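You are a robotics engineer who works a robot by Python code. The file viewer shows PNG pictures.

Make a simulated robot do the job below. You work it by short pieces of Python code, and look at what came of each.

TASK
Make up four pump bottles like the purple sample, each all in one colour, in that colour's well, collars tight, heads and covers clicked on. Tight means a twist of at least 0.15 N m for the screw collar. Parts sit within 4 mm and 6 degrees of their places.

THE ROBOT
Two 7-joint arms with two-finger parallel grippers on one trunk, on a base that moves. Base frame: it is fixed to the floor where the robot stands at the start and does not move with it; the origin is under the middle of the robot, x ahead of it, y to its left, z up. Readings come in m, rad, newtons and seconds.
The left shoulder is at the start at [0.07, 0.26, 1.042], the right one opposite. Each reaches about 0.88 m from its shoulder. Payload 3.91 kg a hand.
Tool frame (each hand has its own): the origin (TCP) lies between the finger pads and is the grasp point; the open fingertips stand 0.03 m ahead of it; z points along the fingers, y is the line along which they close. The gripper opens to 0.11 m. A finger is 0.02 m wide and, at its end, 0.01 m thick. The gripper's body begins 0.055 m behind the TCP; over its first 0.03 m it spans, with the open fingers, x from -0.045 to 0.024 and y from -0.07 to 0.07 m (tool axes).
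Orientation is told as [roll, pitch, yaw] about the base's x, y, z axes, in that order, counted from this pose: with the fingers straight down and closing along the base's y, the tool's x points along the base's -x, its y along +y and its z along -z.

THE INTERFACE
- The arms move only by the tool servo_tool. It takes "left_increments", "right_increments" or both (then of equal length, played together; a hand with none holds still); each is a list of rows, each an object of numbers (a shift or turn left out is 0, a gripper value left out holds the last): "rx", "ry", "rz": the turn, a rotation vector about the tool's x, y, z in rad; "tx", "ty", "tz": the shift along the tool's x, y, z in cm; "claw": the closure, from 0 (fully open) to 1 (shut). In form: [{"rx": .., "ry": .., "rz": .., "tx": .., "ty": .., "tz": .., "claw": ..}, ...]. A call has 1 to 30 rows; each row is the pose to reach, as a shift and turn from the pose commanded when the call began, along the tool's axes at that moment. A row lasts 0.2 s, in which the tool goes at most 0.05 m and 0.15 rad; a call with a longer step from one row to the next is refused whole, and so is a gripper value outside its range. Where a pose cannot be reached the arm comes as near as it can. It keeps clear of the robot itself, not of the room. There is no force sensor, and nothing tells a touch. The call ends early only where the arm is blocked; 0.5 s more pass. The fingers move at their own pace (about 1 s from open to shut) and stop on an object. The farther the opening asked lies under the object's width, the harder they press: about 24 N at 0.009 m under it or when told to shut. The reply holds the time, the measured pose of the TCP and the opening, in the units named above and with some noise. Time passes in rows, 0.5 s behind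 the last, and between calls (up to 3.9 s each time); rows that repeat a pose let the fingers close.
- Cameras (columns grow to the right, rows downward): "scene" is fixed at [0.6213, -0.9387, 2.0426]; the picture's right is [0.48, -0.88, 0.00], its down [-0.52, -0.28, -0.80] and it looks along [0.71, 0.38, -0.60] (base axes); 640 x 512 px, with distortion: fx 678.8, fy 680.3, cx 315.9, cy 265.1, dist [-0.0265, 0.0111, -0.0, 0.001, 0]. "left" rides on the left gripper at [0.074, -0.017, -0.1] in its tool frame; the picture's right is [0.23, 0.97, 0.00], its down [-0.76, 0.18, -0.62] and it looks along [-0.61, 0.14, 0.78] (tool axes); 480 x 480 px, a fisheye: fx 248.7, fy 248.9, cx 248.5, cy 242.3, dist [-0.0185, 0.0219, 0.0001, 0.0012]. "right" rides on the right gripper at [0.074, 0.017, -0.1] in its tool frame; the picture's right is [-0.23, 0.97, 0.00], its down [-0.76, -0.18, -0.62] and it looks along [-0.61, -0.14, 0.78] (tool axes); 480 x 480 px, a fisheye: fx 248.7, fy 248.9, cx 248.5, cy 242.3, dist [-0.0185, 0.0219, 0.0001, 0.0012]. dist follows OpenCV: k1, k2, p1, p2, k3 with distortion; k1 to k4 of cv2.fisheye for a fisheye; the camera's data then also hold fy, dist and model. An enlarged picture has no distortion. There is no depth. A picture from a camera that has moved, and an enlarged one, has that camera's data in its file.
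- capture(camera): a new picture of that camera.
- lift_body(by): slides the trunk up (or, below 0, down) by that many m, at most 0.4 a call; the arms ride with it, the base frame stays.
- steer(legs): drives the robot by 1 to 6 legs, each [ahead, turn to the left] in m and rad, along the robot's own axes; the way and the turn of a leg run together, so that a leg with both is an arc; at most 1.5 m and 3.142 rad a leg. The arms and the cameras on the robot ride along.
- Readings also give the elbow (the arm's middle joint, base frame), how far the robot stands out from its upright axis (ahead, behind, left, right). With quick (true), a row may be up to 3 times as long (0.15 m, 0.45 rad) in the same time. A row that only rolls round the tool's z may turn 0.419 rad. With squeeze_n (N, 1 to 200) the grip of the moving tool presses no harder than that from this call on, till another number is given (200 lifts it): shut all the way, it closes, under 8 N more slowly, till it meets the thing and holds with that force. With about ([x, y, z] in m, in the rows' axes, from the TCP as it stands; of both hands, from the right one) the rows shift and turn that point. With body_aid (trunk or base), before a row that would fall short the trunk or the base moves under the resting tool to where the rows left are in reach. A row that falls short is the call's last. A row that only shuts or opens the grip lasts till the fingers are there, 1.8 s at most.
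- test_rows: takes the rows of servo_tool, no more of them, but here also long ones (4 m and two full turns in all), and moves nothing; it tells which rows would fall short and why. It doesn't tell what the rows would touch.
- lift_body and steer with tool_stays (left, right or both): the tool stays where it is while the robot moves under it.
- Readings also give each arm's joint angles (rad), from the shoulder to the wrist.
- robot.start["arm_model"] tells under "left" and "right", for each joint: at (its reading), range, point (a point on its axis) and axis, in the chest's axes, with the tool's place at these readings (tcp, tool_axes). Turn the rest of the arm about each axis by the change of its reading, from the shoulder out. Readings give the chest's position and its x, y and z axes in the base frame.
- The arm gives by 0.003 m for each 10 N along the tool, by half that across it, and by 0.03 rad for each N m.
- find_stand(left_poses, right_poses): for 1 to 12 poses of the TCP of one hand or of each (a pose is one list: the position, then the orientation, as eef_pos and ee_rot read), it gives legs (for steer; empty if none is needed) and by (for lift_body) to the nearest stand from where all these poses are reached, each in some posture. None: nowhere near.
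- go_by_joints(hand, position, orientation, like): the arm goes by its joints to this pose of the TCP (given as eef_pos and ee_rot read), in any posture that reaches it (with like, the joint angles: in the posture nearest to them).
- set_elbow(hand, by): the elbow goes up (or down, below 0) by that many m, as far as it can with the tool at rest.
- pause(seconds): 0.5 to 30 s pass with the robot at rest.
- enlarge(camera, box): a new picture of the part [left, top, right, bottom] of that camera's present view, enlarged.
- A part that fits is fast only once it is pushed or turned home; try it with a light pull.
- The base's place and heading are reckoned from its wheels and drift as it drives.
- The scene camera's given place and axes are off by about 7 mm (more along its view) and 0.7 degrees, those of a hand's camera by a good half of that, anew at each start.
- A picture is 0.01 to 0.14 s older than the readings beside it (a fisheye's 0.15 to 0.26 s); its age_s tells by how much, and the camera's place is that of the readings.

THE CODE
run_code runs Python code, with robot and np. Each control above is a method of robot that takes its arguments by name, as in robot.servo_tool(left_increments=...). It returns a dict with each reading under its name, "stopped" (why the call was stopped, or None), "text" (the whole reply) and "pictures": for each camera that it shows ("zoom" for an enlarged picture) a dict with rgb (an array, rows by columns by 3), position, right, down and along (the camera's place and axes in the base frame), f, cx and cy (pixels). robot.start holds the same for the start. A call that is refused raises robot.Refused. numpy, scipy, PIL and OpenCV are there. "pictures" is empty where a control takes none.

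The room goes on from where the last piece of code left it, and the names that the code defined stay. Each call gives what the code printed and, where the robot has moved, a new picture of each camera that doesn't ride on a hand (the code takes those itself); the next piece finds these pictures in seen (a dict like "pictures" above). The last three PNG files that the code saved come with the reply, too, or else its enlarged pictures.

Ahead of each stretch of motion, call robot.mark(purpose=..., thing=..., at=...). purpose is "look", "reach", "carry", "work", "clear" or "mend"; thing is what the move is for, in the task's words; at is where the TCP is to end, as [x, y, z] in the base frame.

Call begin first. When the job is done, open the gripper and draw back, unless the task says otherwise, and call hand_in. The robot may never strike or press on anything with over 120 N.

Request:
begin()

```text
The code runs in /workdir/runs/start0.
t: 0.0
left_eef_pos: [0.5148, 0.2966, 1.0572]
left_ee_rot: [0.0, -0.002, 0.0]
left_width: 0.1098
left_joint angles: [2.477, 0.494, -2.196, 1.6, -1.459, 0.763, 2.466]
left_elbow: [0.2962, 0.4166, 1.3002]
right_eef_pos: [0.3616, -0.1363, 1.0891]
right_ee_rot: [0.003, -0.003, 0.0]
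right_width: 0.1102
right_joint angles: [2.459, 0.403, -1.566, 2.066, -1.459, 0.885, -2.993]
right_elbow: [0.2973, -0.3821, 1.3209]
trunk travel left (down, up): [-0.552, 0.388]
robot x, y, heading: [-0.0009, -0.0006, 0.005]
stands out: [0.569, 0.284, 0.5, 0.438]
chest position: [0.0001, -0.0011, 1.0417]
chest axes: [[1.0, 0.0, -0.0002], [0.0, 1.0, -0.0001], [0.0002, 0.0001, 1.0]]
at 0 s; pictures: scene
```

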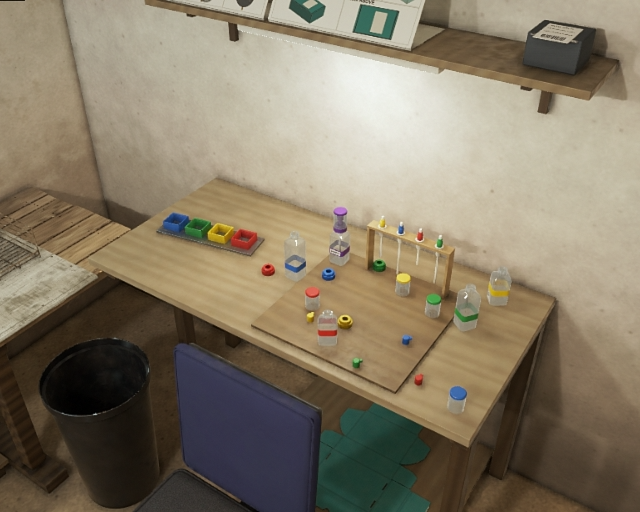

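```python
import json
from PIL import Image
print(robot.start.keys())
print(robot.start['text'])
print(json.dumps(robot.start['arm_model'],default=str))
sc=robot.start['pictures']['scene']
print({k:v for k,v in sc.items() if k!='rgb'})
r=robot.enlarge(camera='scene',box=[240,190,400,350]);Image.fromarray(r['pictures']['zoom']['rgb']).save('a.png')
print({k:v for k,v in r['pictures']['zoom'].items() if k!='rgb'}, r['pictures']['zoom']['rgb'].shape)
r=robot.enlarge(camera='scene',box=[360,200,520,360]);Image.fromarray(r['pictures']['zoom']['rgb']).save('b.png')
r=robot.enlarge(camera='scene',box=[150,170,290,310]);Image.fromarray(r['pictures']['zoom']['rgb']).save('c.png')
```

```text
dict_keys(['stopped', 'text', 't', 'left_eef_pos', 'left_ee_rot', 'left_width', 'left_joint angles', 'left_elbow', 'right_eef_pos', 'right_ee_rot', 'right_width', 'right_joint angles', 'right_elbow', 'trunk travel left (down, up)', 'robot x, y, heading', 'stands out', 'chest position', 'chest axes', 'pictures', 'arm_model'])
t: 0.0
left_eef_pos: [0.5148, 0.2966, 1.0572]
left_ee_rot: [0.0, -0.002, 0.0]
left_width: 0.1098
left_joint angles: [2.477, 0.494, -2.196, 1.6, -1.459, 0.763, 2.466]
left_elbow: [0.2962, 0.4166, 1.3002]
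right_eef_pos: [0.3616, -0.1363, 1.0891]
right_ee_rot: [0.003, -0.003, 0.0]
right_width: 0.1102
right_joint angles: [2.459, 0.403, -1.566, 2.066, -1.459, 0.885, -2.993]
right_elbow: [0.2973, -0.3821, 1.3209]
trunk travel left (down, up): [-0.552, 0.388]
robot x, y, heading: [-0.0009, -0.0006, 0.005]
stands out: [0.569, 0.284, 0.5, 0.438]
chest position: [0.0001, -0.0011, 1.0417]
chest axes: [[1.0, 0.0, -0.0002], [0.0, 1.0, -0.0001], [0.0002, 0.0001, 1.0]]
{"left": {"at": [2.47592, 0.49375, -2.1958, 1.60117, -1.45997, 0.76236, 2.46702], "range": [[-1.15192, 2.96706], [-0.40143, 2.56563], [-2.56563, 2.56563], [0.03491, 2.51327], [-1.46608, 1.46608], [-2.00713, 2.00713], [-3.00197, 3.00197]], "point": [[0.0698, 0.1877, 0.0001], [0.0698, 0.2601, 0.0001], [0.1316, 0.3139, 0.0787], [0.2972, 0.4173, 0.2604], [0.4727, 0.2623, 0.2632], [0.5145, 0.2958, 0.2071], [0.5145, 0.2958, 0.1521]], "axis": [[0.0, -1.0, -0.0001], [-0.7866, 0.0, 0.6174], [-0.5437, -0.4739, -0.6927], [0.4667, 0.5153, -0.7188], [-0.5647, -0.4519, -0.6906], [-0.6249, 0.7807, 0.0001], [0.0001, 0.0, 1.0]], "slides": [false, false, false, false, false, false, false], "tcp": [0.5145, 0.2958, 0.0171], "tool_axes": [[-1.0, -0.0004, 0.0001], [-0.0004, 1.0, 0.0], [-0.0001, 0.0, -1.0]]}, "right": {"at": [2.45917, 0.403, -1.56539, 2.0663, -1.45997, 0.88436, -2.99359], "range": [[-1.15192, 2.96706], [-0.40143, 2.56563], [-2.56563, 2.56563], [0.03491, 2.51327], [-1.46608, 1.46608], [-2.00713, 2.00713], [-3.00197, 3.00197]], "point": [[0.0698, -0.1878, 0.0001], [0.0698, -0.2602, 0.0001], [0.1357, -0.3047, 0.0811], [0.2969, -0.3801, 0.2798], [0.3019, -0.1461, 0.2878], [0.3613, -0.1372, 0.2388], [0.3613, -0.1371, 0.1838]], "axis": [[0.0, -1.0, -0.0001], [0.7761, 0.0, -0.6306], [0.5801, -0.3922, 0.7139], [-0.7774, -0.005, 0.6289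], [0.6259, 0.0924, 0.7744], [-0.1476, 0.989, 0.0013], [0.0013, 0.0015, -1.0]], "slides": [false, false, false, false, false, false, false], "tcp": [0.3615, -0.1369, 0.0488], "tool_axes": [[-1.0, -0.0002, -0.0013], [-0.0002, 1.0, 0.0015], [0.0013, 0.0015, -1.0]]}}
{'position': array([ 0.6213, -0.9387,  2.0426]), 'right': array([ 0.4769, -0.879 ,  0.    ]), 'down': array([-0.5235, -0.284 , -0.8033]), 'along': array([ 0.7061,  0.3831, -0.5956]), 'f': 678.8, 'cx': 315.9, 'cy': 265.1, 'fy': 680.3, 'dist': array([-0.0265,  0.0111, -0.    ,  0.001 ,  0.    ]), 'model': 'radial', 'age_s': 0.038}
{'position': array([ 0.6213, -0.9387,  2.0426]), 'right': array([ 0.4769, -0.879 ,  0.    ]), 'down': array([-0.5235, -0.284 , -0.8033]), 'along': array([ 0.7061,  0.3831, -0.5956]), 'f': 2175.4, 'cx': 306.8, 'cy': 240.1, 'age_s': 0.038} (512, 640, 3)
at 0 s; pictures: a.png, b.png, c.png
```

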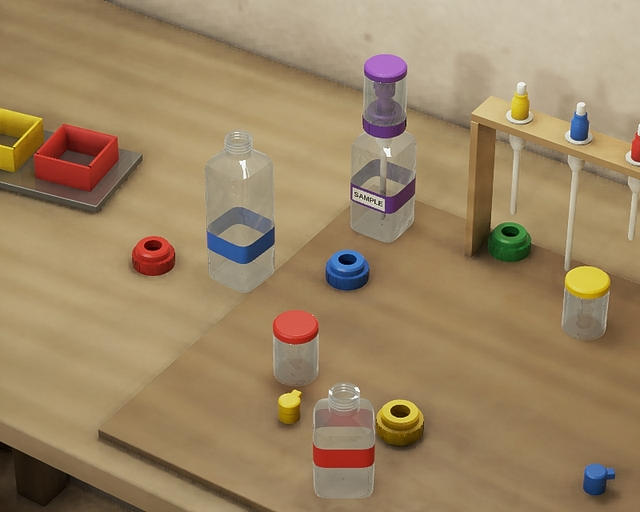

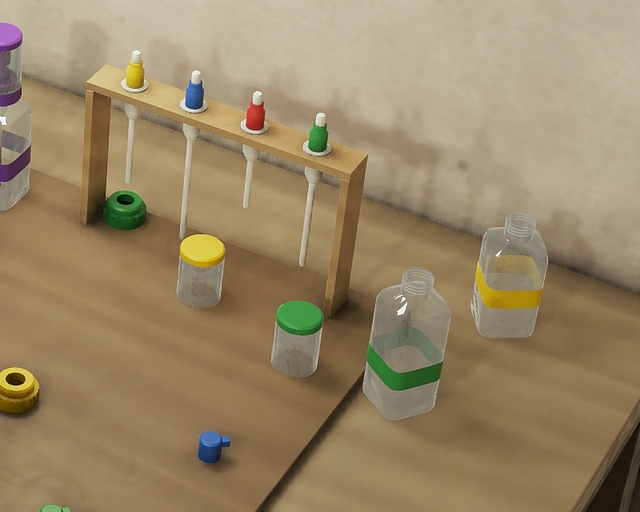

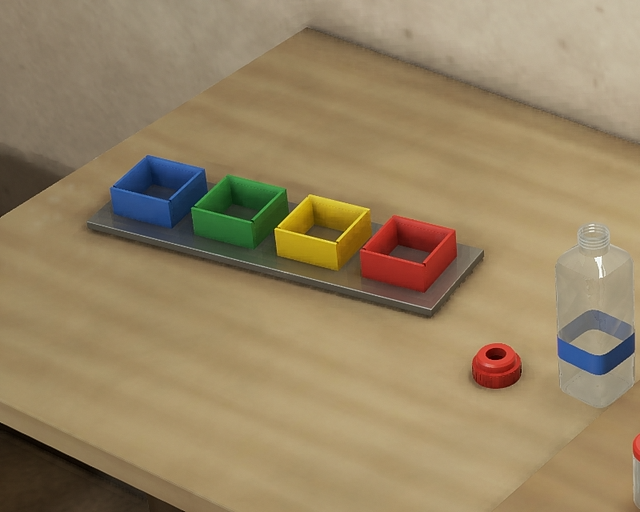

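```python
def sv(r,name,key='zoom'):
    Image.fromarray(r['pictures'][key]['rgb']).save(name); return r['pictures'][key]
sv(robot.enlarge(camera='scene',box=[305,200,375,270]),'a.png')
L0=sv(robot.capture(camera='left'),'b.png','left')
R0=sv(robot.capture(camera='right'),'c.png','right')
for p in (L0,R0): print({k:v for k,v in p.items() if k!='rgb'})
```

```text
{'position': array([0.442 , 0.2803, 1.1595]), 'right': array([-0.228 ,  0.9737,  0.0011]), 'down': array([0.7613, 0.1775, 0.6236]), 'along': array([ 0.6069,  0.143 , -0.7817]), 'f': 248.7, 'cx': 248.5, 'cy': 242.3, 'fy': 248.9, 'dist': array([-0.0185,  0.0219,  0.0001,  0.0012]), 'model': 'fisheye', 'age_s': 0.223}
{'position': array([ 0.2885, -0.1195,  1.1914]), 'right': array([0.2257, 0.9742, 0.0012]), 'down': array([ 0.7625, -0.1774,  0.6221]), 'along': array([ 0.6063, -0.1395, -0.7829]), 'f': 248.7, 'cx': 248.5, 'cy': 242.3, 'fy': 248.9, 'dist': array([-0.0185,  0.0219,  0.0001,  0.0012]), 'model': 'fisheye', 'age_s': 0.197}
at 0 s; pictures: a.png, b.png, c.png
```

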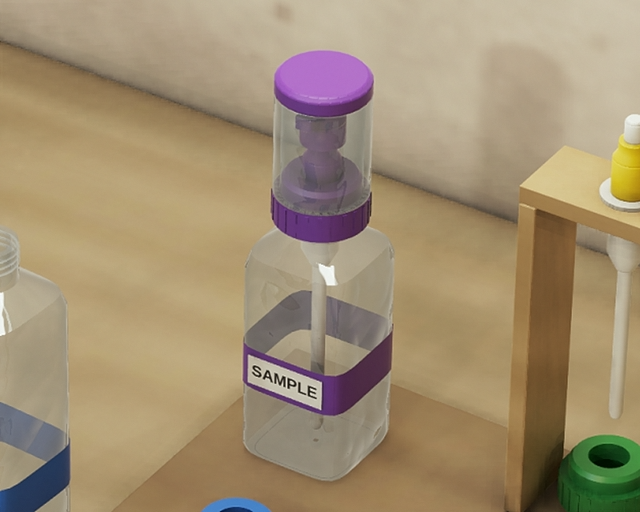

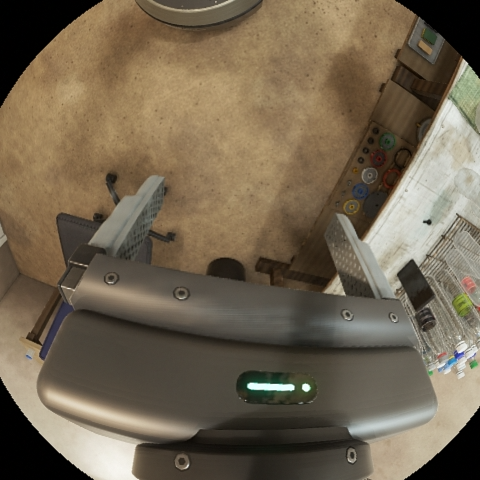

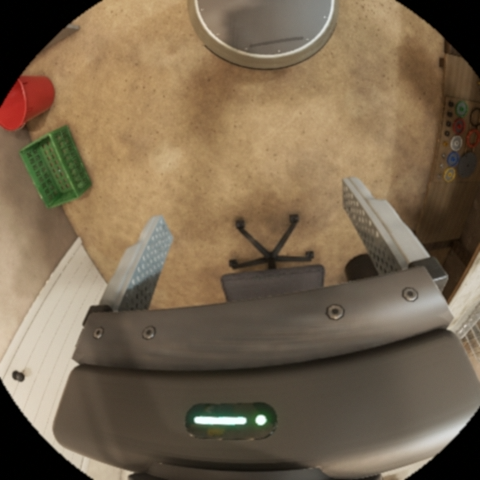

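```python
sv(robot.enlarge(camera='scene',box=[160,0,440,100]),'a.png')
sv(robot.enlarge(camera='scene',box=[340,320,490,440]),'b.png')
sv(robot.enlarge(camera='scene',box=[365,205,465,305]),'c.png')
```

```text
at 0 s; pictures: a.png, b.png, c.png
```

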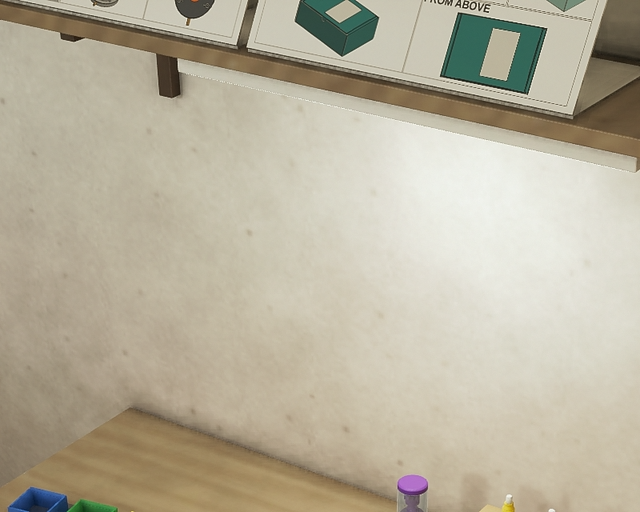

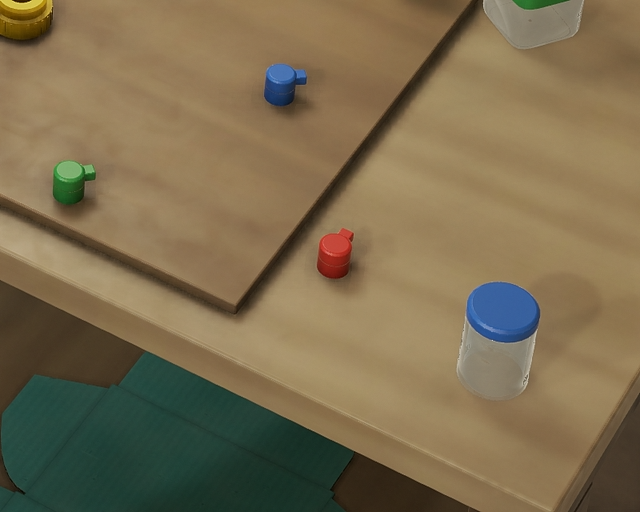

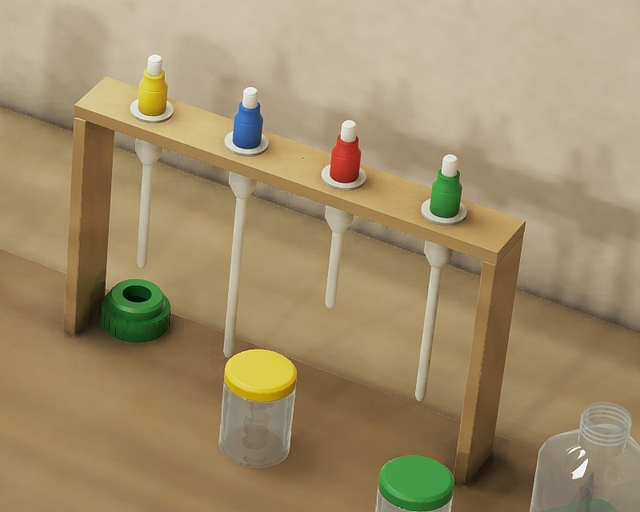

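```python
import cv2
from scipy.spatial.transform import Rotation as Rot
np.set_printoptions(precision=4,suppress=True,linewidth=160)
def ray(p,u,v):
    fx=p['f'];fy=p.get('fy',fx)
    K=np.array([[fx,0,p['cx']],[0,fy,p['cy']],[0,0,1.]])
    pt=np.array([[[u,v]]],float)
    m=p.get('model')
    if m=='fisheye':
        xd=(u-p['cx'])/fx; yd=(v-p['cy'])/fy; td=np.hypot(xd,yd); k=p['dist']; th=td
        for _ in range(20):
            f=th*(1+k[0]*th**2+k[1]*th**4+k[2]*th**6+k[3]*th**8)-td
            df=1+3*k[0]*th**2+5*k[1]*th**4+7*k[2]*th**6+9*k[3]*th**8
            th-=f/df
        s=np.sin(th)/max(td,1e-12)
        c=np.array([xd*s,yd*s,np.cos(th)])
    elif m=='radial':
        x,y=cv2.undistortPoints(pt,K,np.array(p['dist']))[0,0]; c=np.array([x,y,1])
    else:
        c=np.array([(u-p['cx'])/fx,(v-p['cy'])/fy,1])
    d=c[0]*np.array(p['right'])+c[1]*np.array(p['down'])+c[2]*np.array(p['along'])
    return np.array(p['position']),d/np.linalg.norm(d)
def onz(p,u,v,z):
    o,d=ray(p,u,v); return o+d*(z-o[2])/d[2]
def proj(p,X):
    X=np.atleast_2d(np.array(X,float))-np.array(p['position'])
    c=np.stack([X@np.array(p['right']),X@np.array(p['down']),X@np.array(p['along'])],1)
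    fx=p['f'];fy=p.get('fy',fx);m=p.get('model')
    if m=='fisheye':
        r=np.hypot(c[:,0],c[:,1]);th=np.arctan2(r,c[:,2]);k=p['dist']
        td=th*(1+k[0]*th**2+k[1]*th**4+k[2]*th**6+k[3]*th**8)
        x=c[:,0]/np.maximum(r,1e-12)*td;y=c[:,1]/np.maximum(r,1e-12)*td
    else:
        x=c[:,0]/c[:,2];y=c[:,1]/c[:,2]
        if m=='radial':
            k=p['dist'];r2=x*x+y*y;g=1+k[0]*r2+k[1]*r2*r2+k[4]*r2**3
            x,y=x*g+2*k[2]*x*y+k[3]*(r2+2*x*x), y*g+k[2]*(r2+2*y*y)+2*k[3]*x*y
    o=np.stack([fx*x+p['cx'],fy*y+p['cy']],1)
    return o[0] if len(o)==1 else o
def tri(obs):
    A=np.zeros((3,3));b=np.zeros(3);rs=[]
    for p,u,v in obs:
        o,d=ray(p,u,v);M=np.eye(3)-np.outer(d,d);A+=M;b+=M@o;rs.append((o,M))
    X=np.linalg.solve(A,b)
    return X,[round(float(np.linalg.norm(M@(X-o))),4) for o,M in rs]
SC=sc
for z in (0.7,0.75,0.8,0.85):
    print(z,[onz(SC,u,v,z)[:2] for u,v in [(88,259),(219,178),(556,298),(470,441)]])
print('chair feet',[onz(R0,u,v,0.03) for u,v in [(240,222),(295,217),(310,255),(234,264),(272,258)]])
print('chair feet L',[onz(L0,u,v,0.03) for u,v in [(111,179),(171,237),(99,217)]])
print('base',[onz(R0,u,v,0.1) for u,v in [(265,68),(190,20),(338,15)]])
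print('bin',onz(SC,125,490,0), tri([(SC,96,375),(R0,365,262)]))
a=sv(robot.enlarge(camera='left',box=[0,160,200,400]),'a.png')
b=sv(robot.enlarge(camera='right',box=[200,190,420,320]),'b.png')
c=sv(robot.enlarge(camera='scene',box=[0,280,420,512]),'c.png')
for q in a,b,c: print({k:v for k,v in q.items() if k!='rgb'})
```

```text
0.7 [array([1.8765, 0.6174]), array([2.5428, 0.5471]), array([ 2.4193, -0.8165]), array([ 1.7552, -0.7558])]
0.75 [array([1.8298, 0.5594]), array([2.4712, 0.4918]), array([ 2.3523, -0.8211]), array([ 1.713 , -0.7626])]
0.8 [array([1.783 , 0.5015]), array([2.3997, 0.4365]), array([ 2.2854, -0.8256]), array([ 1.6707, -0.7694])]
0.85 [array([1.7363, 0.4435]), array([2.3281, 0.3811]), array([ 2.2184, -0.8302]), array([ 1.6285, -0.7762])]
chair feet [array([ 1.0354, -0.3401,  0.03  ]), array([ 1.0707, -0.0318,  0.03  ]), array([1.3772, 0.0317, 0.03  ]), array([ 1.3404, -0.4575,  0.03  ]), array([ 1.3447, -0.2105,  0.03  ])]
chair feet L [array([ 1.0614, -0.3382,  0.03  ]), array([1.384 , 0.0317, 0.03  ]), array([ 1.334 , -0.4481,  0.03  ])]
base [array([ 0.2695, -0.045 ,  0.1   ]), array([-0.0184, -0.2859,  0.1   ]), array([0.0729, 0.3033, 0.1   ])]
bin [1.5619 0.3339 0.    ] (array([1.73  , 0.561 , 0.0604]), [0.1774, 0.1774])
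{'position': array([0.442 , 0.2803, 1.1595]), 'right': array([-0.228 ,  0.9737,  0.0011]), 'down': array([0.7613, 0.1775, 0.6236]), 'along': array([ 0.6069,  0.143 , -0.7817]), 'f': 178.8, 'cx': 383.2, 'cy': 96.4, 'age_s': 0.223}
{'position': array([ 0.2885, -0.1195,  1.1914]), 'right': array([0.2257, 0.9742, 0.0012]), 'down': array([ 0.7625, -0.1774,  0.6221]), 'along': array([ 0.6063, -0.1395, -0.7829]), 'f': 449.0, 'cx': 91.7, 'cy': 209.7, 'age_s': 0.197}
{'position': array([ 0.6213, -0.9387,  2.0426]), 'right': array([ 0.4769, -0.879 ,  0.    ]), 'down': array([-0.5235, -0.284 , -0.8033]), 'along': array([ 0.7061,  0.3831, -0.5956]), 'f': 1026.0, 'cx': 482.1, 'cy': 108.6, 'age_s': 0.038}
at 0 s; pictures: a.png, b.png, c.png
```

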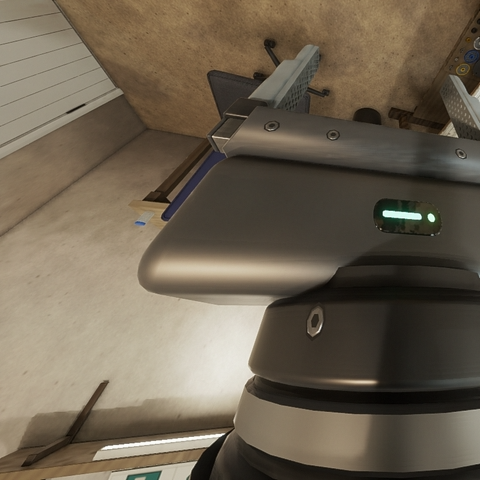

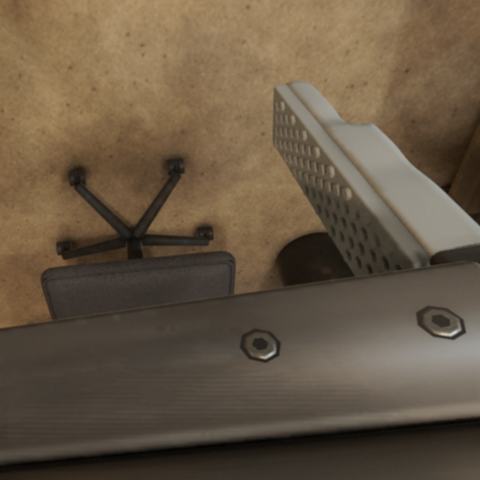

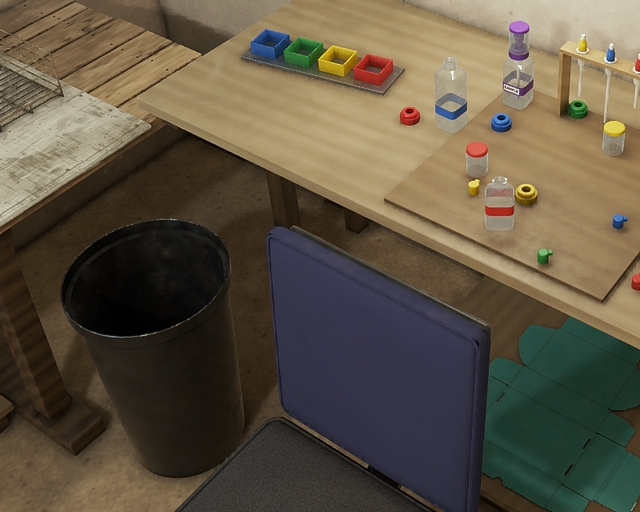

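```python
print(tri([(SC,457,393),(a,139,222)]), tri([(SC,470,441),(a,129,202)]))
Z=0.8
pts=dict(wb=(176,226),wg=(199,232),wy=(221,237),wr=(244,243),bot_b=(295,272),bot_r=(328,341),bot_g=(466,324),bot_y=(499,301),sample=(339,259),
col_r=(268,272),col_b=(328,276),col_y=(345,324),col_g=(379,268),cov_r=(312,305),cov_y=(403,292),cov_g=(433,314),cov_b=(456,408),h_y=(310,320),h_g=(357,366),h_b=(406,343),h_r=(419,383),rackL=(370,270),rackR=(447,294))
P0={k:onz(SC,*v,Z) for k,v in pts.items()}
for k,v in P0.items(): print(k,v)
for k in ['wb','wr','bot_y','rackL','cov_b','bot_r']:
    p=list(P0[k][:2])+[0.95,0,0,0]
    for h in ('left_poses','right_poses'):
        try:
            r=robot.find_stand(**{h:[p]}); print(k,h,r['text'])
        except Exception as e: print(k,e)
print('room R',[onz(R0,u,v,0) for u,v in [(78,238),(105,285),(60,205),(20,130),(90,185),(50,100),(410,265),(440,60),(435,180)]])
print('room L',[onz(a,u,v,0) for u,v in [(145,130),(115,88),(0,0)]], [onz(L0,u,v,0) for u,v in [(257,265),(330,283),(290,270),(400,50),(225,260)]])
print('trestle',[onz(SC,u,v,0) for u,v in [(66,480),(48,492),(0,440),(100,385)]])
```

```text
(array([ 1.7694, -0.6972,  0.8385]), [0.0075, 0.0075]) (array([ 1.6989, -0.7617,  0.7762]), [0.0072, 0.0072])
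wb [2.0639 0.3753 0.8   ]
wg [2.0713 0.2861 0.8   ]
wy [2.0818 0.2055 0.8   ]
wr [2.0888 0.1206 0.8   ]
bot_b [ 2.0334 -0.1004  0.8   ]
bot_r [ 1.8112 -0.3299  0.8   ]
bot_g [ 2.0526 -0.6324  0.8   ]
bot_y [ 2.1934 -0.6841  0.8   ]
sample [ 2.1567 -0.1874  0.8   ]
col_r [ 1.9943 -0.0285  0.8   ]
col_b [ 2.0635 -0.1976  0.8   ]
col_y [ 1.8939 -0.3394  0.8   ]
col_g [ 2.1733 -0.316   0.8   ]
cov_r [ 1.9218 -0.2205  0.8   ]
cov_y [ 2.1    -0.4256  0.8   ]
cov_g [ 2.0491 -0.5374  0.8   ]
cov_b [ 1.7499 -0.7085  0.8   ]
h_y [ 1.8625 -0.2466  0.8   ]
h_g [ 1.7639 -0.4385  0.8   ]
h_b [ 1.9033 -0.5161  0.8   ]
h_r [ 1.7841 -0.6002  0.8   ]
rackL [ 2.151  -0.2961  0.8   ]
rackR [ 2.1525 -0.5417  0.8   ]
wb left_poses legs: None
by: None
wb right_poses legs: None
by: None
wr left_poses legs: None
by: None
wr right_poses legs: None
by: None
bot_y left_poses legs: None
by: None
bot_y right_poses legs: None
by: None
rackL left_poses legs: None
by: None
rackL right_poses legs: None
by: None
cov_b left_poses legs: [[0.0, -0.602], [1.4562, 0.0], [0.0, 0.602]]
by: 0.0
cov_b right_poses legs: [[0.0, -0.571], [1.2482, 0.0], [0.0, 1.094]]
by: 0.0
bot_r left_poses legs: [[0.0, -0.602], [1.4562, 0.0], [0.0, 0.34]]
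by: 0.0
bot_r right_poses legs: [[0.0, -0.588], [1.3521, 0.0], [0.0, 2.159]]
by: 0.1
room R [array([ 0.8939, -1.5205,  0.    ]), array([ 1.382 , -1.5953,  0.    ]), array([ 0.6115, -1.4952,  0.    ]), array([ 0.0304, -1.5052,  0.    ]), array([ 0.5692, -1.1577,  0.    ]), array([-0.0052, -1.1669,  0.    ]), array([1.7233, 0.8594, 0.    ]), array([0.2649, 0.9024, 0.    ]), array([0.9907, 0.9186, 0.    ])]
room L [array([ 2.2766, -1.6711,  0.    ]), array([ 1.7449, -1.6115,  0.    ]), array([ 1.1511, -1.8306,  0.    ])] [array([1.5121, 0.5886, 0.    ]), array([1.5755, 1.1545, 0.    ]), array([1.5088, 0.8149, 0.    ]), array([0.0616, 0.9206, 0.    ]), array([1.5161, 0.3797, 0.    ])]
trestle [array([1.4922, 0.5464, 0.    ]), array([1.425 , 0.5655, 0.    ]), array([1.5024, 0.8962, 0.    ]), array([1.898 , 0.7603, 0.    ])]
at 0 s; pictures: scene
```

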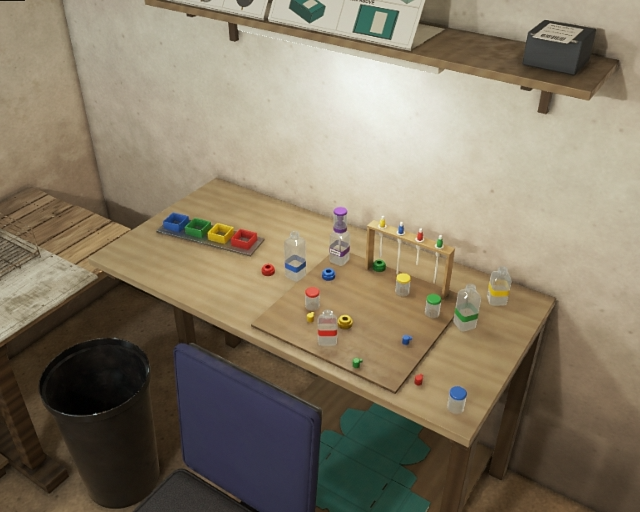

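```python
import time
R0m=np.diag([-1.,1,-1])
def rpy2R(r): return Rot.from_euler('xyz',r).as_matrix()@R0m
def R2rpy(R): return Rot.from_matrix(R@R0m.T).as_euler('xyz')
def toolR(head,tilt,flip=False):
    # fingers point toward compass heading `head` (deg), tilted `tilt` deg up from straight down; camera on top/outer side (flip: inner side)
    h=np.radians(head);t=np.radians(tilt)
    z=np.array([np.cos(h)*np.sin(t),np.sin(h)*np.sin(t),-np.cos(t)])
    x=np.array([np.cos(h)*np.cos(t),np.sin(h)*np.cos(t),np.sin(t)])
    if flip: x=-x
    return np.stack([x,np.cross(z,x),z],1)
Z=0.776
P0={k:onz(SC,*v,Z) for k,v in pts.items()}
print({k:np.round(v[:2],3).tolist() for k,v in P0.items()})
def stand_of(legs):
    x=y=th=0
    for d,t in legs:
        if abs(t)<1e-6: x+=d*np.cos(th);y+=d*np.sin(th)
        else:
            x+=d/t*(np.sin(th+t)-np.sin(th));y+=-d/t*(np.cos(th+t)-np.cos(th));th+=t
    return np.round([x,y,np.degrees(th)],3)
for k in ['wb','wr','col_r','rackL']:
  for tilt in (0,30,60,90):
    p=list(P0[k][:2])+[0.88]+list(R2rpy(toolR(-5,tilt)))
    for h in ('left_poses','right_poses'):
        r=robot.find_stand(**{h:[p]}); print(k,tilt,h,stand_of(r['legs']) if r['legs'] else r['legs'],r['by'])
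print('seat',onz(b,43,272,0.47),onz(b,235,255,0.47),'table',[onz(SC,u,v,Z)[:2] for u,v in [(88,259),(219,178),(556,298),(470,441)]])
```

```text
{'wb': [2.092, 0.401], 'wg': [2.099, 0.31], 'wy': [2.11, 0.228], 'wr': [2.117, 0.141], 'bot_b': [2.061, -0.084], 'bot_r': [1.834, -0.318], 'bot_g': [2.08, -0.626], 'bot_y': [2.224, -0.679], 'sample': [2.186, -0.173], 'col_r': [2.021, -0.011], 'col_b': [2.091, -0.183], 'col_y': [1.918, -0.328], 'col_g': [2.203, -0.304], 'cov_r': [1.947, -0.207], 'cov_y': [2.129, -0.416], 'cov_g': [2.077, -0.53], 'cov_b': [1.772, -0.704], 'h_y': [1.886, -0.233], 'h_g': [1.786, -0.429], 'h_b': [1.928, -0.508], 'h_r': [1.807, -0.594], 'rackL': [2.181, -0.284], 'rackR': [2.182, -0.534]}
wb 0 left_poses None None
wb 0 right_poses None None
wb 30 left_poses [  1.125   0.299 -59.989] 0.0
wb 30 right_poses [ 1.125  0.449 59.989] 0.0
wb 60 left_poses [  1.125   0.299 -59.989] 0.0
wb 60 right_poses [ 1.125  0.449 59.989] 0.0
solution.py:74: UserWarning: Gimbal lock detected. Setting third angle to zero since it is not possible to uniquely determine all angles.
wb 90 left_poses [  1.125   0.299 -59.989] 0.0
wb 90 right_poses [ 1.125  0.374 59.989] 0.0
wr 0 left_poses None None
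wr 0 right_poses None None
wr 30 left_poses [  1.125   0.299 -90.012] 0.0
wr 30 right_poses [ 1.125  0.299 59.989] 0.0
wr 60 left_poses [  1.125   0.299 -90.012] 0.0
wr 60 right_poses [ 1.125  0.299 59.989] 0.0
wr 90 left_poses [  1.125   0.299 -90.012] -0.1
wr 90 right_poses [ 1.125  0.299 59.989] -0.1
col_r 0 left_poses None None
col_r 0 right_poses None None
col_r 30 left_poses [  1.125   0.299 -90.012] 0.0
col_r 30 right_poses [ 1.125  0.299 59.989] 0.0
col_r 60 left_poses [  1.125   0.299 -90.012] 0.0
col_r 60 right_poses [ 1.125  0.299 30.023] 0.0
col_r 90 left_poses [  1.125   0.299 -90.012] 0.0
col_r 90 right_poses [ 1.125  0.299 30.023] 0.0
rackL 0 left_poses None None
rackL 0 right_poses None None
rackL 30 left_poses None None
rackL 30 right_poses None None
rackL 60 left_poses None None
rackL 60 right_poses None None
rackL 90 left_poses None None
rackL 90 right_poses None None
seat [ 1.0005 -0.3988  0.47  ] [1.0455 0.0344 0.47  ] table [array([1.8055, 0.5293]), array([2.434, 0.463]), array([ 2.3175, -0.8234]), array([ 1.691 , -0.7661])]
at 0 s; pictures: scene
```

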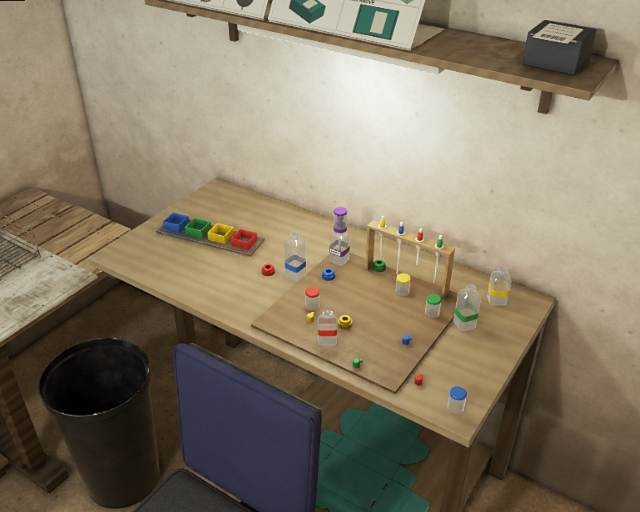

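```python
def zoom(cam,u,v,w,name=None,h=None):
    h=h or (w*0.8 if cam=='scene' else w)
    W,H=(640,512) if cam=='scene' else (480,480)
    l=min(max(u-w/2,0),W-w);t=min(max(v-h/2,0),H-h)
    p=robot.enlarge(camera=cam,box=[int(round(l)),int(round(t)),int(round(l+w)),int(round(t+h))])['pictures']['zoom']
    if name: Image.fromarray(p['rgb']).save(name)
    return p
def up(p,name,box=None,s=2,grid=20,draw=None):
    im=p['rgb']; 
    if box is None: box=[0,0,im.shape[1],im.shape[0]]
    l,t,r,b_=[int(x) for x in box]; l=max(l,0);t=max(t,0)
    o=cv2.resize(np.ascontiguousarray(im[t:b_,l:r]),None,fx=s,fy=s,interpolation=cv2.INTER_CUBIC)
    if grid:
        for x in range((l//grid+1)*grid,r,grid):
            X=int((x-l+0.5)*s);cv2.line(o,(X,0),(X,6),(255,255,0),1);cv2.putText(o,str(x),(X-12,18),0,0.33,(255,255,0),1)
        for y in range((t//grid+1)*grid,b_,grid):
            Y=int((y-t+0.5)*s);cv2.line(o,(0,Y),(6,Y),(255,255,0),1);cv2.putText(o,str(y),(8,Y+4),0,0.33,(255,255,0),1)
    for X,col in (draw or []):
        q=np.atleast_2d(proj(p,X));q=((q-[l,t]+0.5)*s-0.5)
        q=np.clip(q,-5000,5000)
        if len(q)==1: cv2.drawMarker(o,tuple(int(round(x)) for x in q[0]),col,cv2.MARKER_CROSS,9,1)
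        else: cv2.polylines(o,[np.round(q*16).astype(np.int32)],False,col,1,cv2.LINE_AA,4)
    if name: Image.fromarray(o).save(name)
    return o
ZS={}
ZS['sample']=zoom('scene',340,237,80)
ZS['rack']=zoom('scene',405,250,106)
ZS['red']=zoom('scene',328,316,90)
up(ZS['sample'],'a.png',[200,0,450,512],2)
up(ZS['rack'],'b.png',[60,30,360,420],2.5)
up(ZS['red'],'c.png',[150,30,520,512],2)
for k in ZS: print(k,ZS[k]['f'],ZS[k]['cx'],ZS[k]['cy'])
```

```text
sample 5427.1 127.3 479.9
rack 4095.9 -217.9 346.9
red 4824.1 234.0 -105.3
at 0 s; pictures: a.png, b.png, c.png
```

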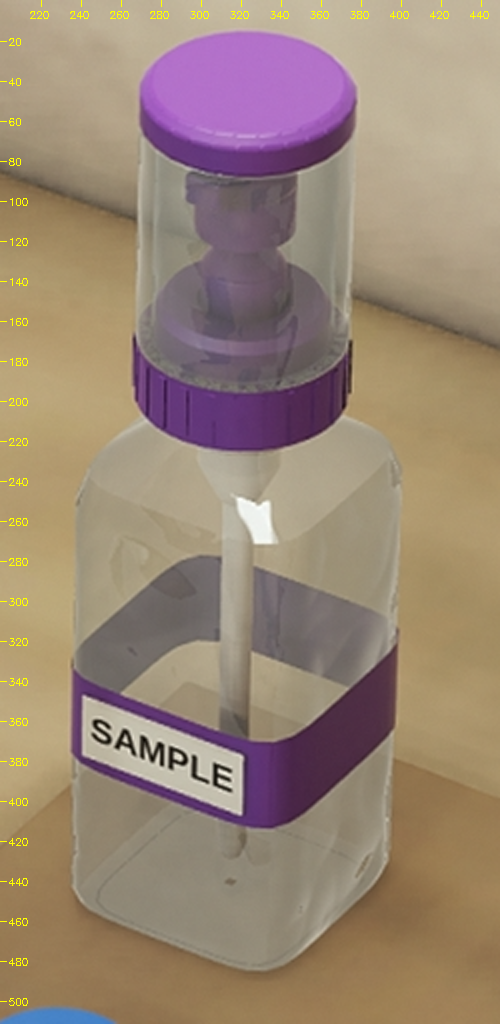

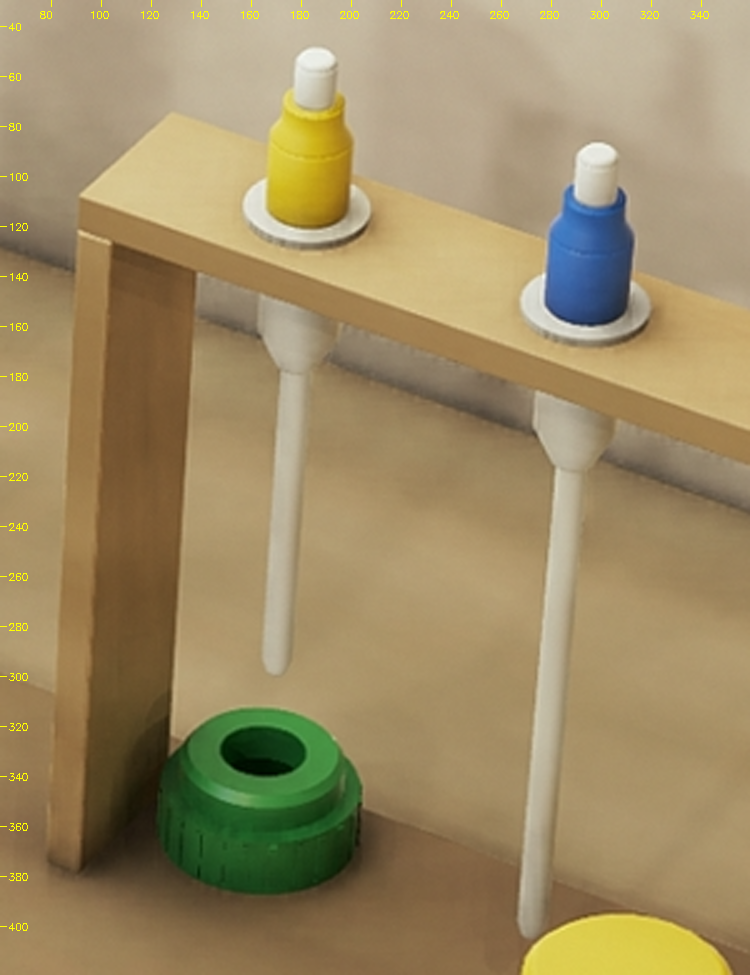

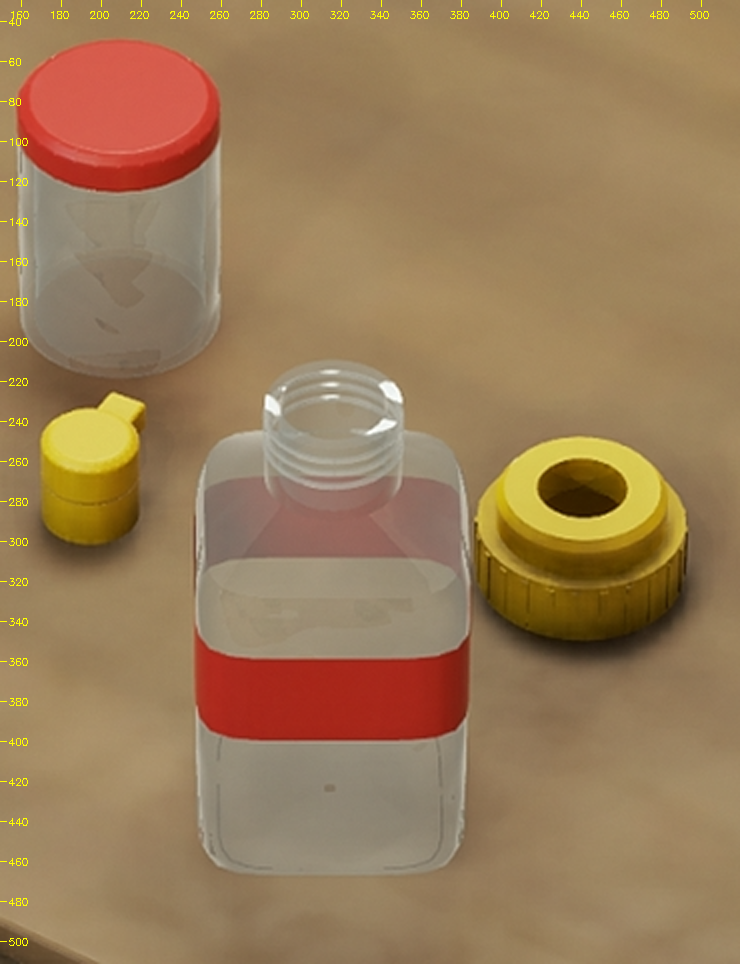

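```python
def hgt(p,xy,u,v):
    o,d=ray(p,u,v); t=((np.array(xy[:2])-o[:2])@d[:2])/(d[:2]@d[:2]); X=o+t*d
    return round(X[2],4)
def wid(p,X,px): return round(px*((np.array(X)-p['position'])@p['along'])/p['f']*np.cos(np.arctan(abs(((np.array(X)-p['position'])@p['right'])/((np.array(X)-p['position'])@p['along'])))),4)
def circ(c,r,n=48,z=None):
    a_=np.linspace(0,2*np.pi,n+1); return np.stack([c[0]+r*np.cos(a_),c[1]+r*np.sin(a_),0*a_+(c[2] if z is None else z)],1)
def sq(c,w,yaw,z,rc=0.008):
    o=[]
    for i,(sx,sy) in enumerate([(1,1),(-1,1),(-1,-1),(1,-1)]):
        for t in np.linspace(0,np.pi/2,6): o.append([sx*(w/2-rc)+rc*np.cos(t+i*np.pi/2),sy*(w/2-rc)+rc*np.sin(t+i*np.pi/2)])
    o=np.array(o+[o[0]]);y=np.radians(yaw);o=o@np.array([[np.cos(y),np.sin(y)],[-np.sin(y),np.cos(y)]])+np.array(c[:2])
    return np.c_[o,np.full(len(o),z)]
ZB=Z+0.008
p=ZS['sample']; S=onz(p,315,441,ZB+0.002);print('sample',S,'top',hgt(p,S,324,42)-ZB,'collar bottom',hgt(p,S,321,193)-ZB,'collar step',hgt(p,S,321,164)-ZB,'cover d',wid(p,S+[0,0,.15],108),'collar d',wid(p,S+[0,0,.1],108),'head bot',hgt(p,S,322,110)-ZB)
p=ZS['red']; B=onz(p,314,424,ZB+0.002);print('red bottle',B,'top',hgt(p,B,316,233)-ZB,'w',wid(p,B+[0,0,.05],136),'neck',wid(p,B+[0,0,.1],69))
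C=onz(p,441,314,ZB);print('col_y',C,'top',hgt(p,C,440,273)-ZB,'step',hgt(p,C,440,289)-ZB,'d',wid(p,C,106),'d2',wid(p,C,85),'hole',wid(p,C,45))
H=onz(p,194,285,ZB);print('h_y',H,'top',hgt(p,H,194,247)-ZB,'d',wid(p,H,49))
V=onz(p,209,186,ZB);print('cov_r',V,'top',hgt(p,V,208,78)-ZB,'d',wid(p,V,100))
p=ZS['rack']; Q=onz(p,91,378,ZB);print('rack post front',Q,'top',hgt(p,Q,103,114)-ZB)
zt=hgt(p,Q,103,114)
for n,(u,v),(u2,v2),(u3,v3) in [('y',(183,112),(186,54),(170,298)),('b',(294,150),(299,92),(272,403))]:
    X=onz(p,u,v,zt+0.002);print(n,X,'stem top',hgt(p,X,u2,v2)-zt,'tip',hgt(p,X,u3,v3)-zt,'flange',wid(p,X,51),'body',wid(p,X,34),'stem',wid(p,X,17),'tube',wid(p,X,11),'lower',wid(p,X,31))
print('col_g',onz(p,163,362,ZB),'post back',onz(p,128,340,ZB))
ZS['blue']=zoom('scene',290,255,90,'a.png')
ZS['green']=zoom('scene',480,298,100,'b.png')
ZS['wells']=zoom('scene',210,233,110,'c.png')
```

```text
sample [ 2.1687 -0.183   0.786 ] top 0.18599999999999994 collar bottom 0.11859999999999993 collar step 0.13179999999999992 cover d 0.0406 collar d 0.0412 head bot 0.15599999999999992
red bottle [ 1.828  -0.3187  0.786 ] top 0.09749999999999992 w 0.051 neck 0.0254
col_y [ 1.9095 -0.3321  0.784 ] top 0.021199999999999997 step 0.013000000000000012 d 0.0415 d2 0.0333 hole 0.0176
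h_y [ 1.8784 -0.2387  0.784 ] top 0.01979999999999993 d 0.0194
cov_r [ 1.9344 -0.2147  0.784 ] top 0.05599999999999994 d 0.0405
rack post front [ 2.1652 -0.2805  0.784 ] top 0.16099999999999992
y [ 2.182 -0.314  0.947] stem top 0.0353 tip -0.10969999999999991 flange 0.0247 body 0.0165 stem 0.0082 tube 0.0053 lower 0.015
b [ 2.177  -0.3744  0.947 ] stem top 0.03510000000000002 tip -0.15079999999999993 flange 0.0243 body 0.0162 stem 0.0081 tube 0.0052 lower 0.0148
col_g [ 2.1952 -0.3072  0.784 ] post back [ 2.204  -0.2835  0.784 ]
at 0 s; pictures: a.png, b.png, c.png
```

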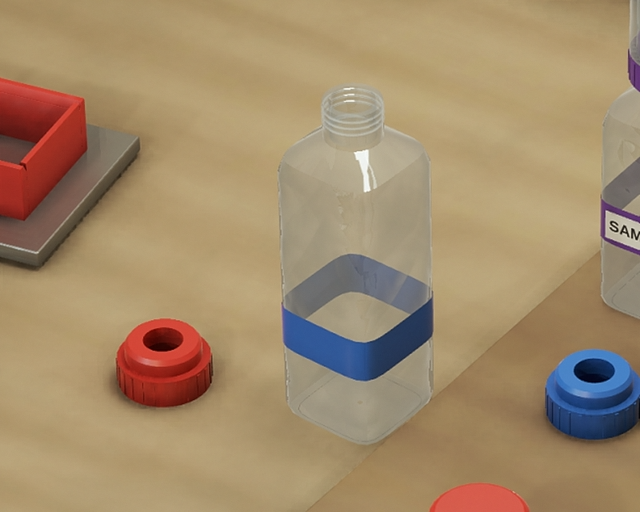

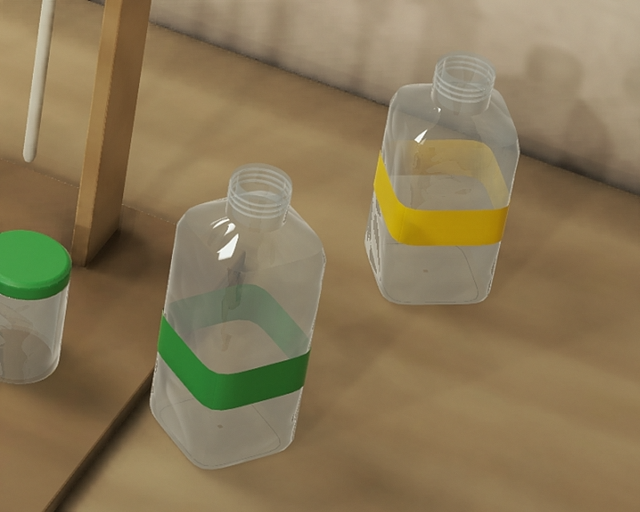

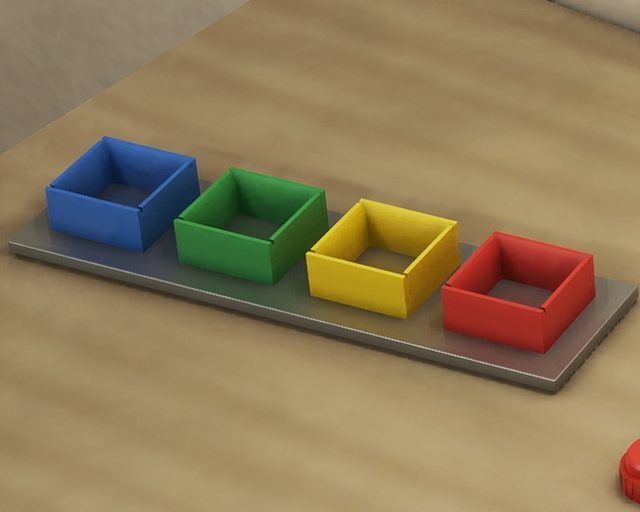

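```python
O={}
p=ZS['blue']; X=onz(p,360,397,Z+0.002);O['bot_b']=X;print('bot_b',X,hgt(p,X,352,103)-Z)
O['col_r']=onz(p,163,335,Z+0.021);O['col_b']=onz(p,594,369,ZB+0.021)
def yawof(p,a_,b_,z):
    d=onz(p,*b_,z)-onz(p,*a_,z);return round((np.degrees(np.arctan2(d[1],d[0]))+45)%90-45,1)
print('yaw b',yawof(p,(290,323),(352,343),Z+.06),yawof(p,(380,341),(430,308),Z+.06))
p=ZS['green']; X=onz(p,221,426,Z+0.002);O['bot_g']=X;print('bot_g',X,hgt(p,X,261,182)-Z,yawof(p,(228,375),(300,358),Z+.06))
X=onz(p,426,271,Z+0.002);O['bot_y']=X;print('bot_y',X,hgt(p,X,465,71)-Z,yawof(p,(415,209),(495,209),Z+.06))
p=ZS['red'];print('yaw r',yawof(p,(275,359),(355,359),ZB+.05))
O['bot_r']=B;O['col_y']=C;O['h_y']=H;O['cov_r']=V;O['sample']=S
print('nozzle y',onz(p,214,230,ZB+.018)-H)
p=ZS['wells']
F=onz(p,555,381,Z+.006);print('plate',F,onz(p,9,243,Z+.006),yawof(p,(9,243),(555,381),Z))
Wc=onz(p,544,351,Z+.006);print('well h',hgt(p,Wc,543,312)-Z);zw=hgt(p,Wc,543,312)
for n,cs in dict(wb=[(47,188),(104,138),(197,157),(140,210)],wg=[(175,220),(233,169),(326,190),(271,243)],wy=[(307,252),(362,200),(458,222),(405,277)],wr=[(443,286),(496,232),(593,255),(543,312)]).items():
    q=np.array([onz(p,*c_,zw) for c_ in cs]);O[n]=q.mean(0);print(n,q.mean(0),np.linalg.norm(q-np.roll(q,1,0),axis=1))
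ZS['front']=zoom('scene',388,360,100,'a.png')
ZS['covb']=zoom('scene',440,392,90,'b.png')
ZS['mid']=zoom('scene',425,272,120,'c.png')
```

```text
bot_b [ 2.0466 -0.0946  0.778 ] 0.15479999999999994
yaw b 0.5 -13.0
bot_g [ 2.0732 -0.6245  0.778 ] 0.1381 -42.8
bot_y [ 2.2207 -0.6727  0.778 ] 0.11629999999999996 28.5
yaw r 28.5
nozzle y [ 0.0146 -0.0011  0.018 ]
plate [2.0656 0.0826 0.782 ] [2.0303 0.4341 0.782 ] 5.7
well h 0.032200000000000006
wb [2.0901 0.395  0.8082] [0.0619 0.059  0.0614 0.0614]
wg [2.0981 0.3086 0.8082] [0.0626 0.0595 0.0611 0.0602]
wy [2.1065 0.223  0.8082] [0.0631 0.0591 0.0618 0.0608]
wr [2.1148 0.1368 0.8082] [0.063  0.0597 0.0613 0.0611]
at 0 s; pictures: a.png, b.png, c.png
```

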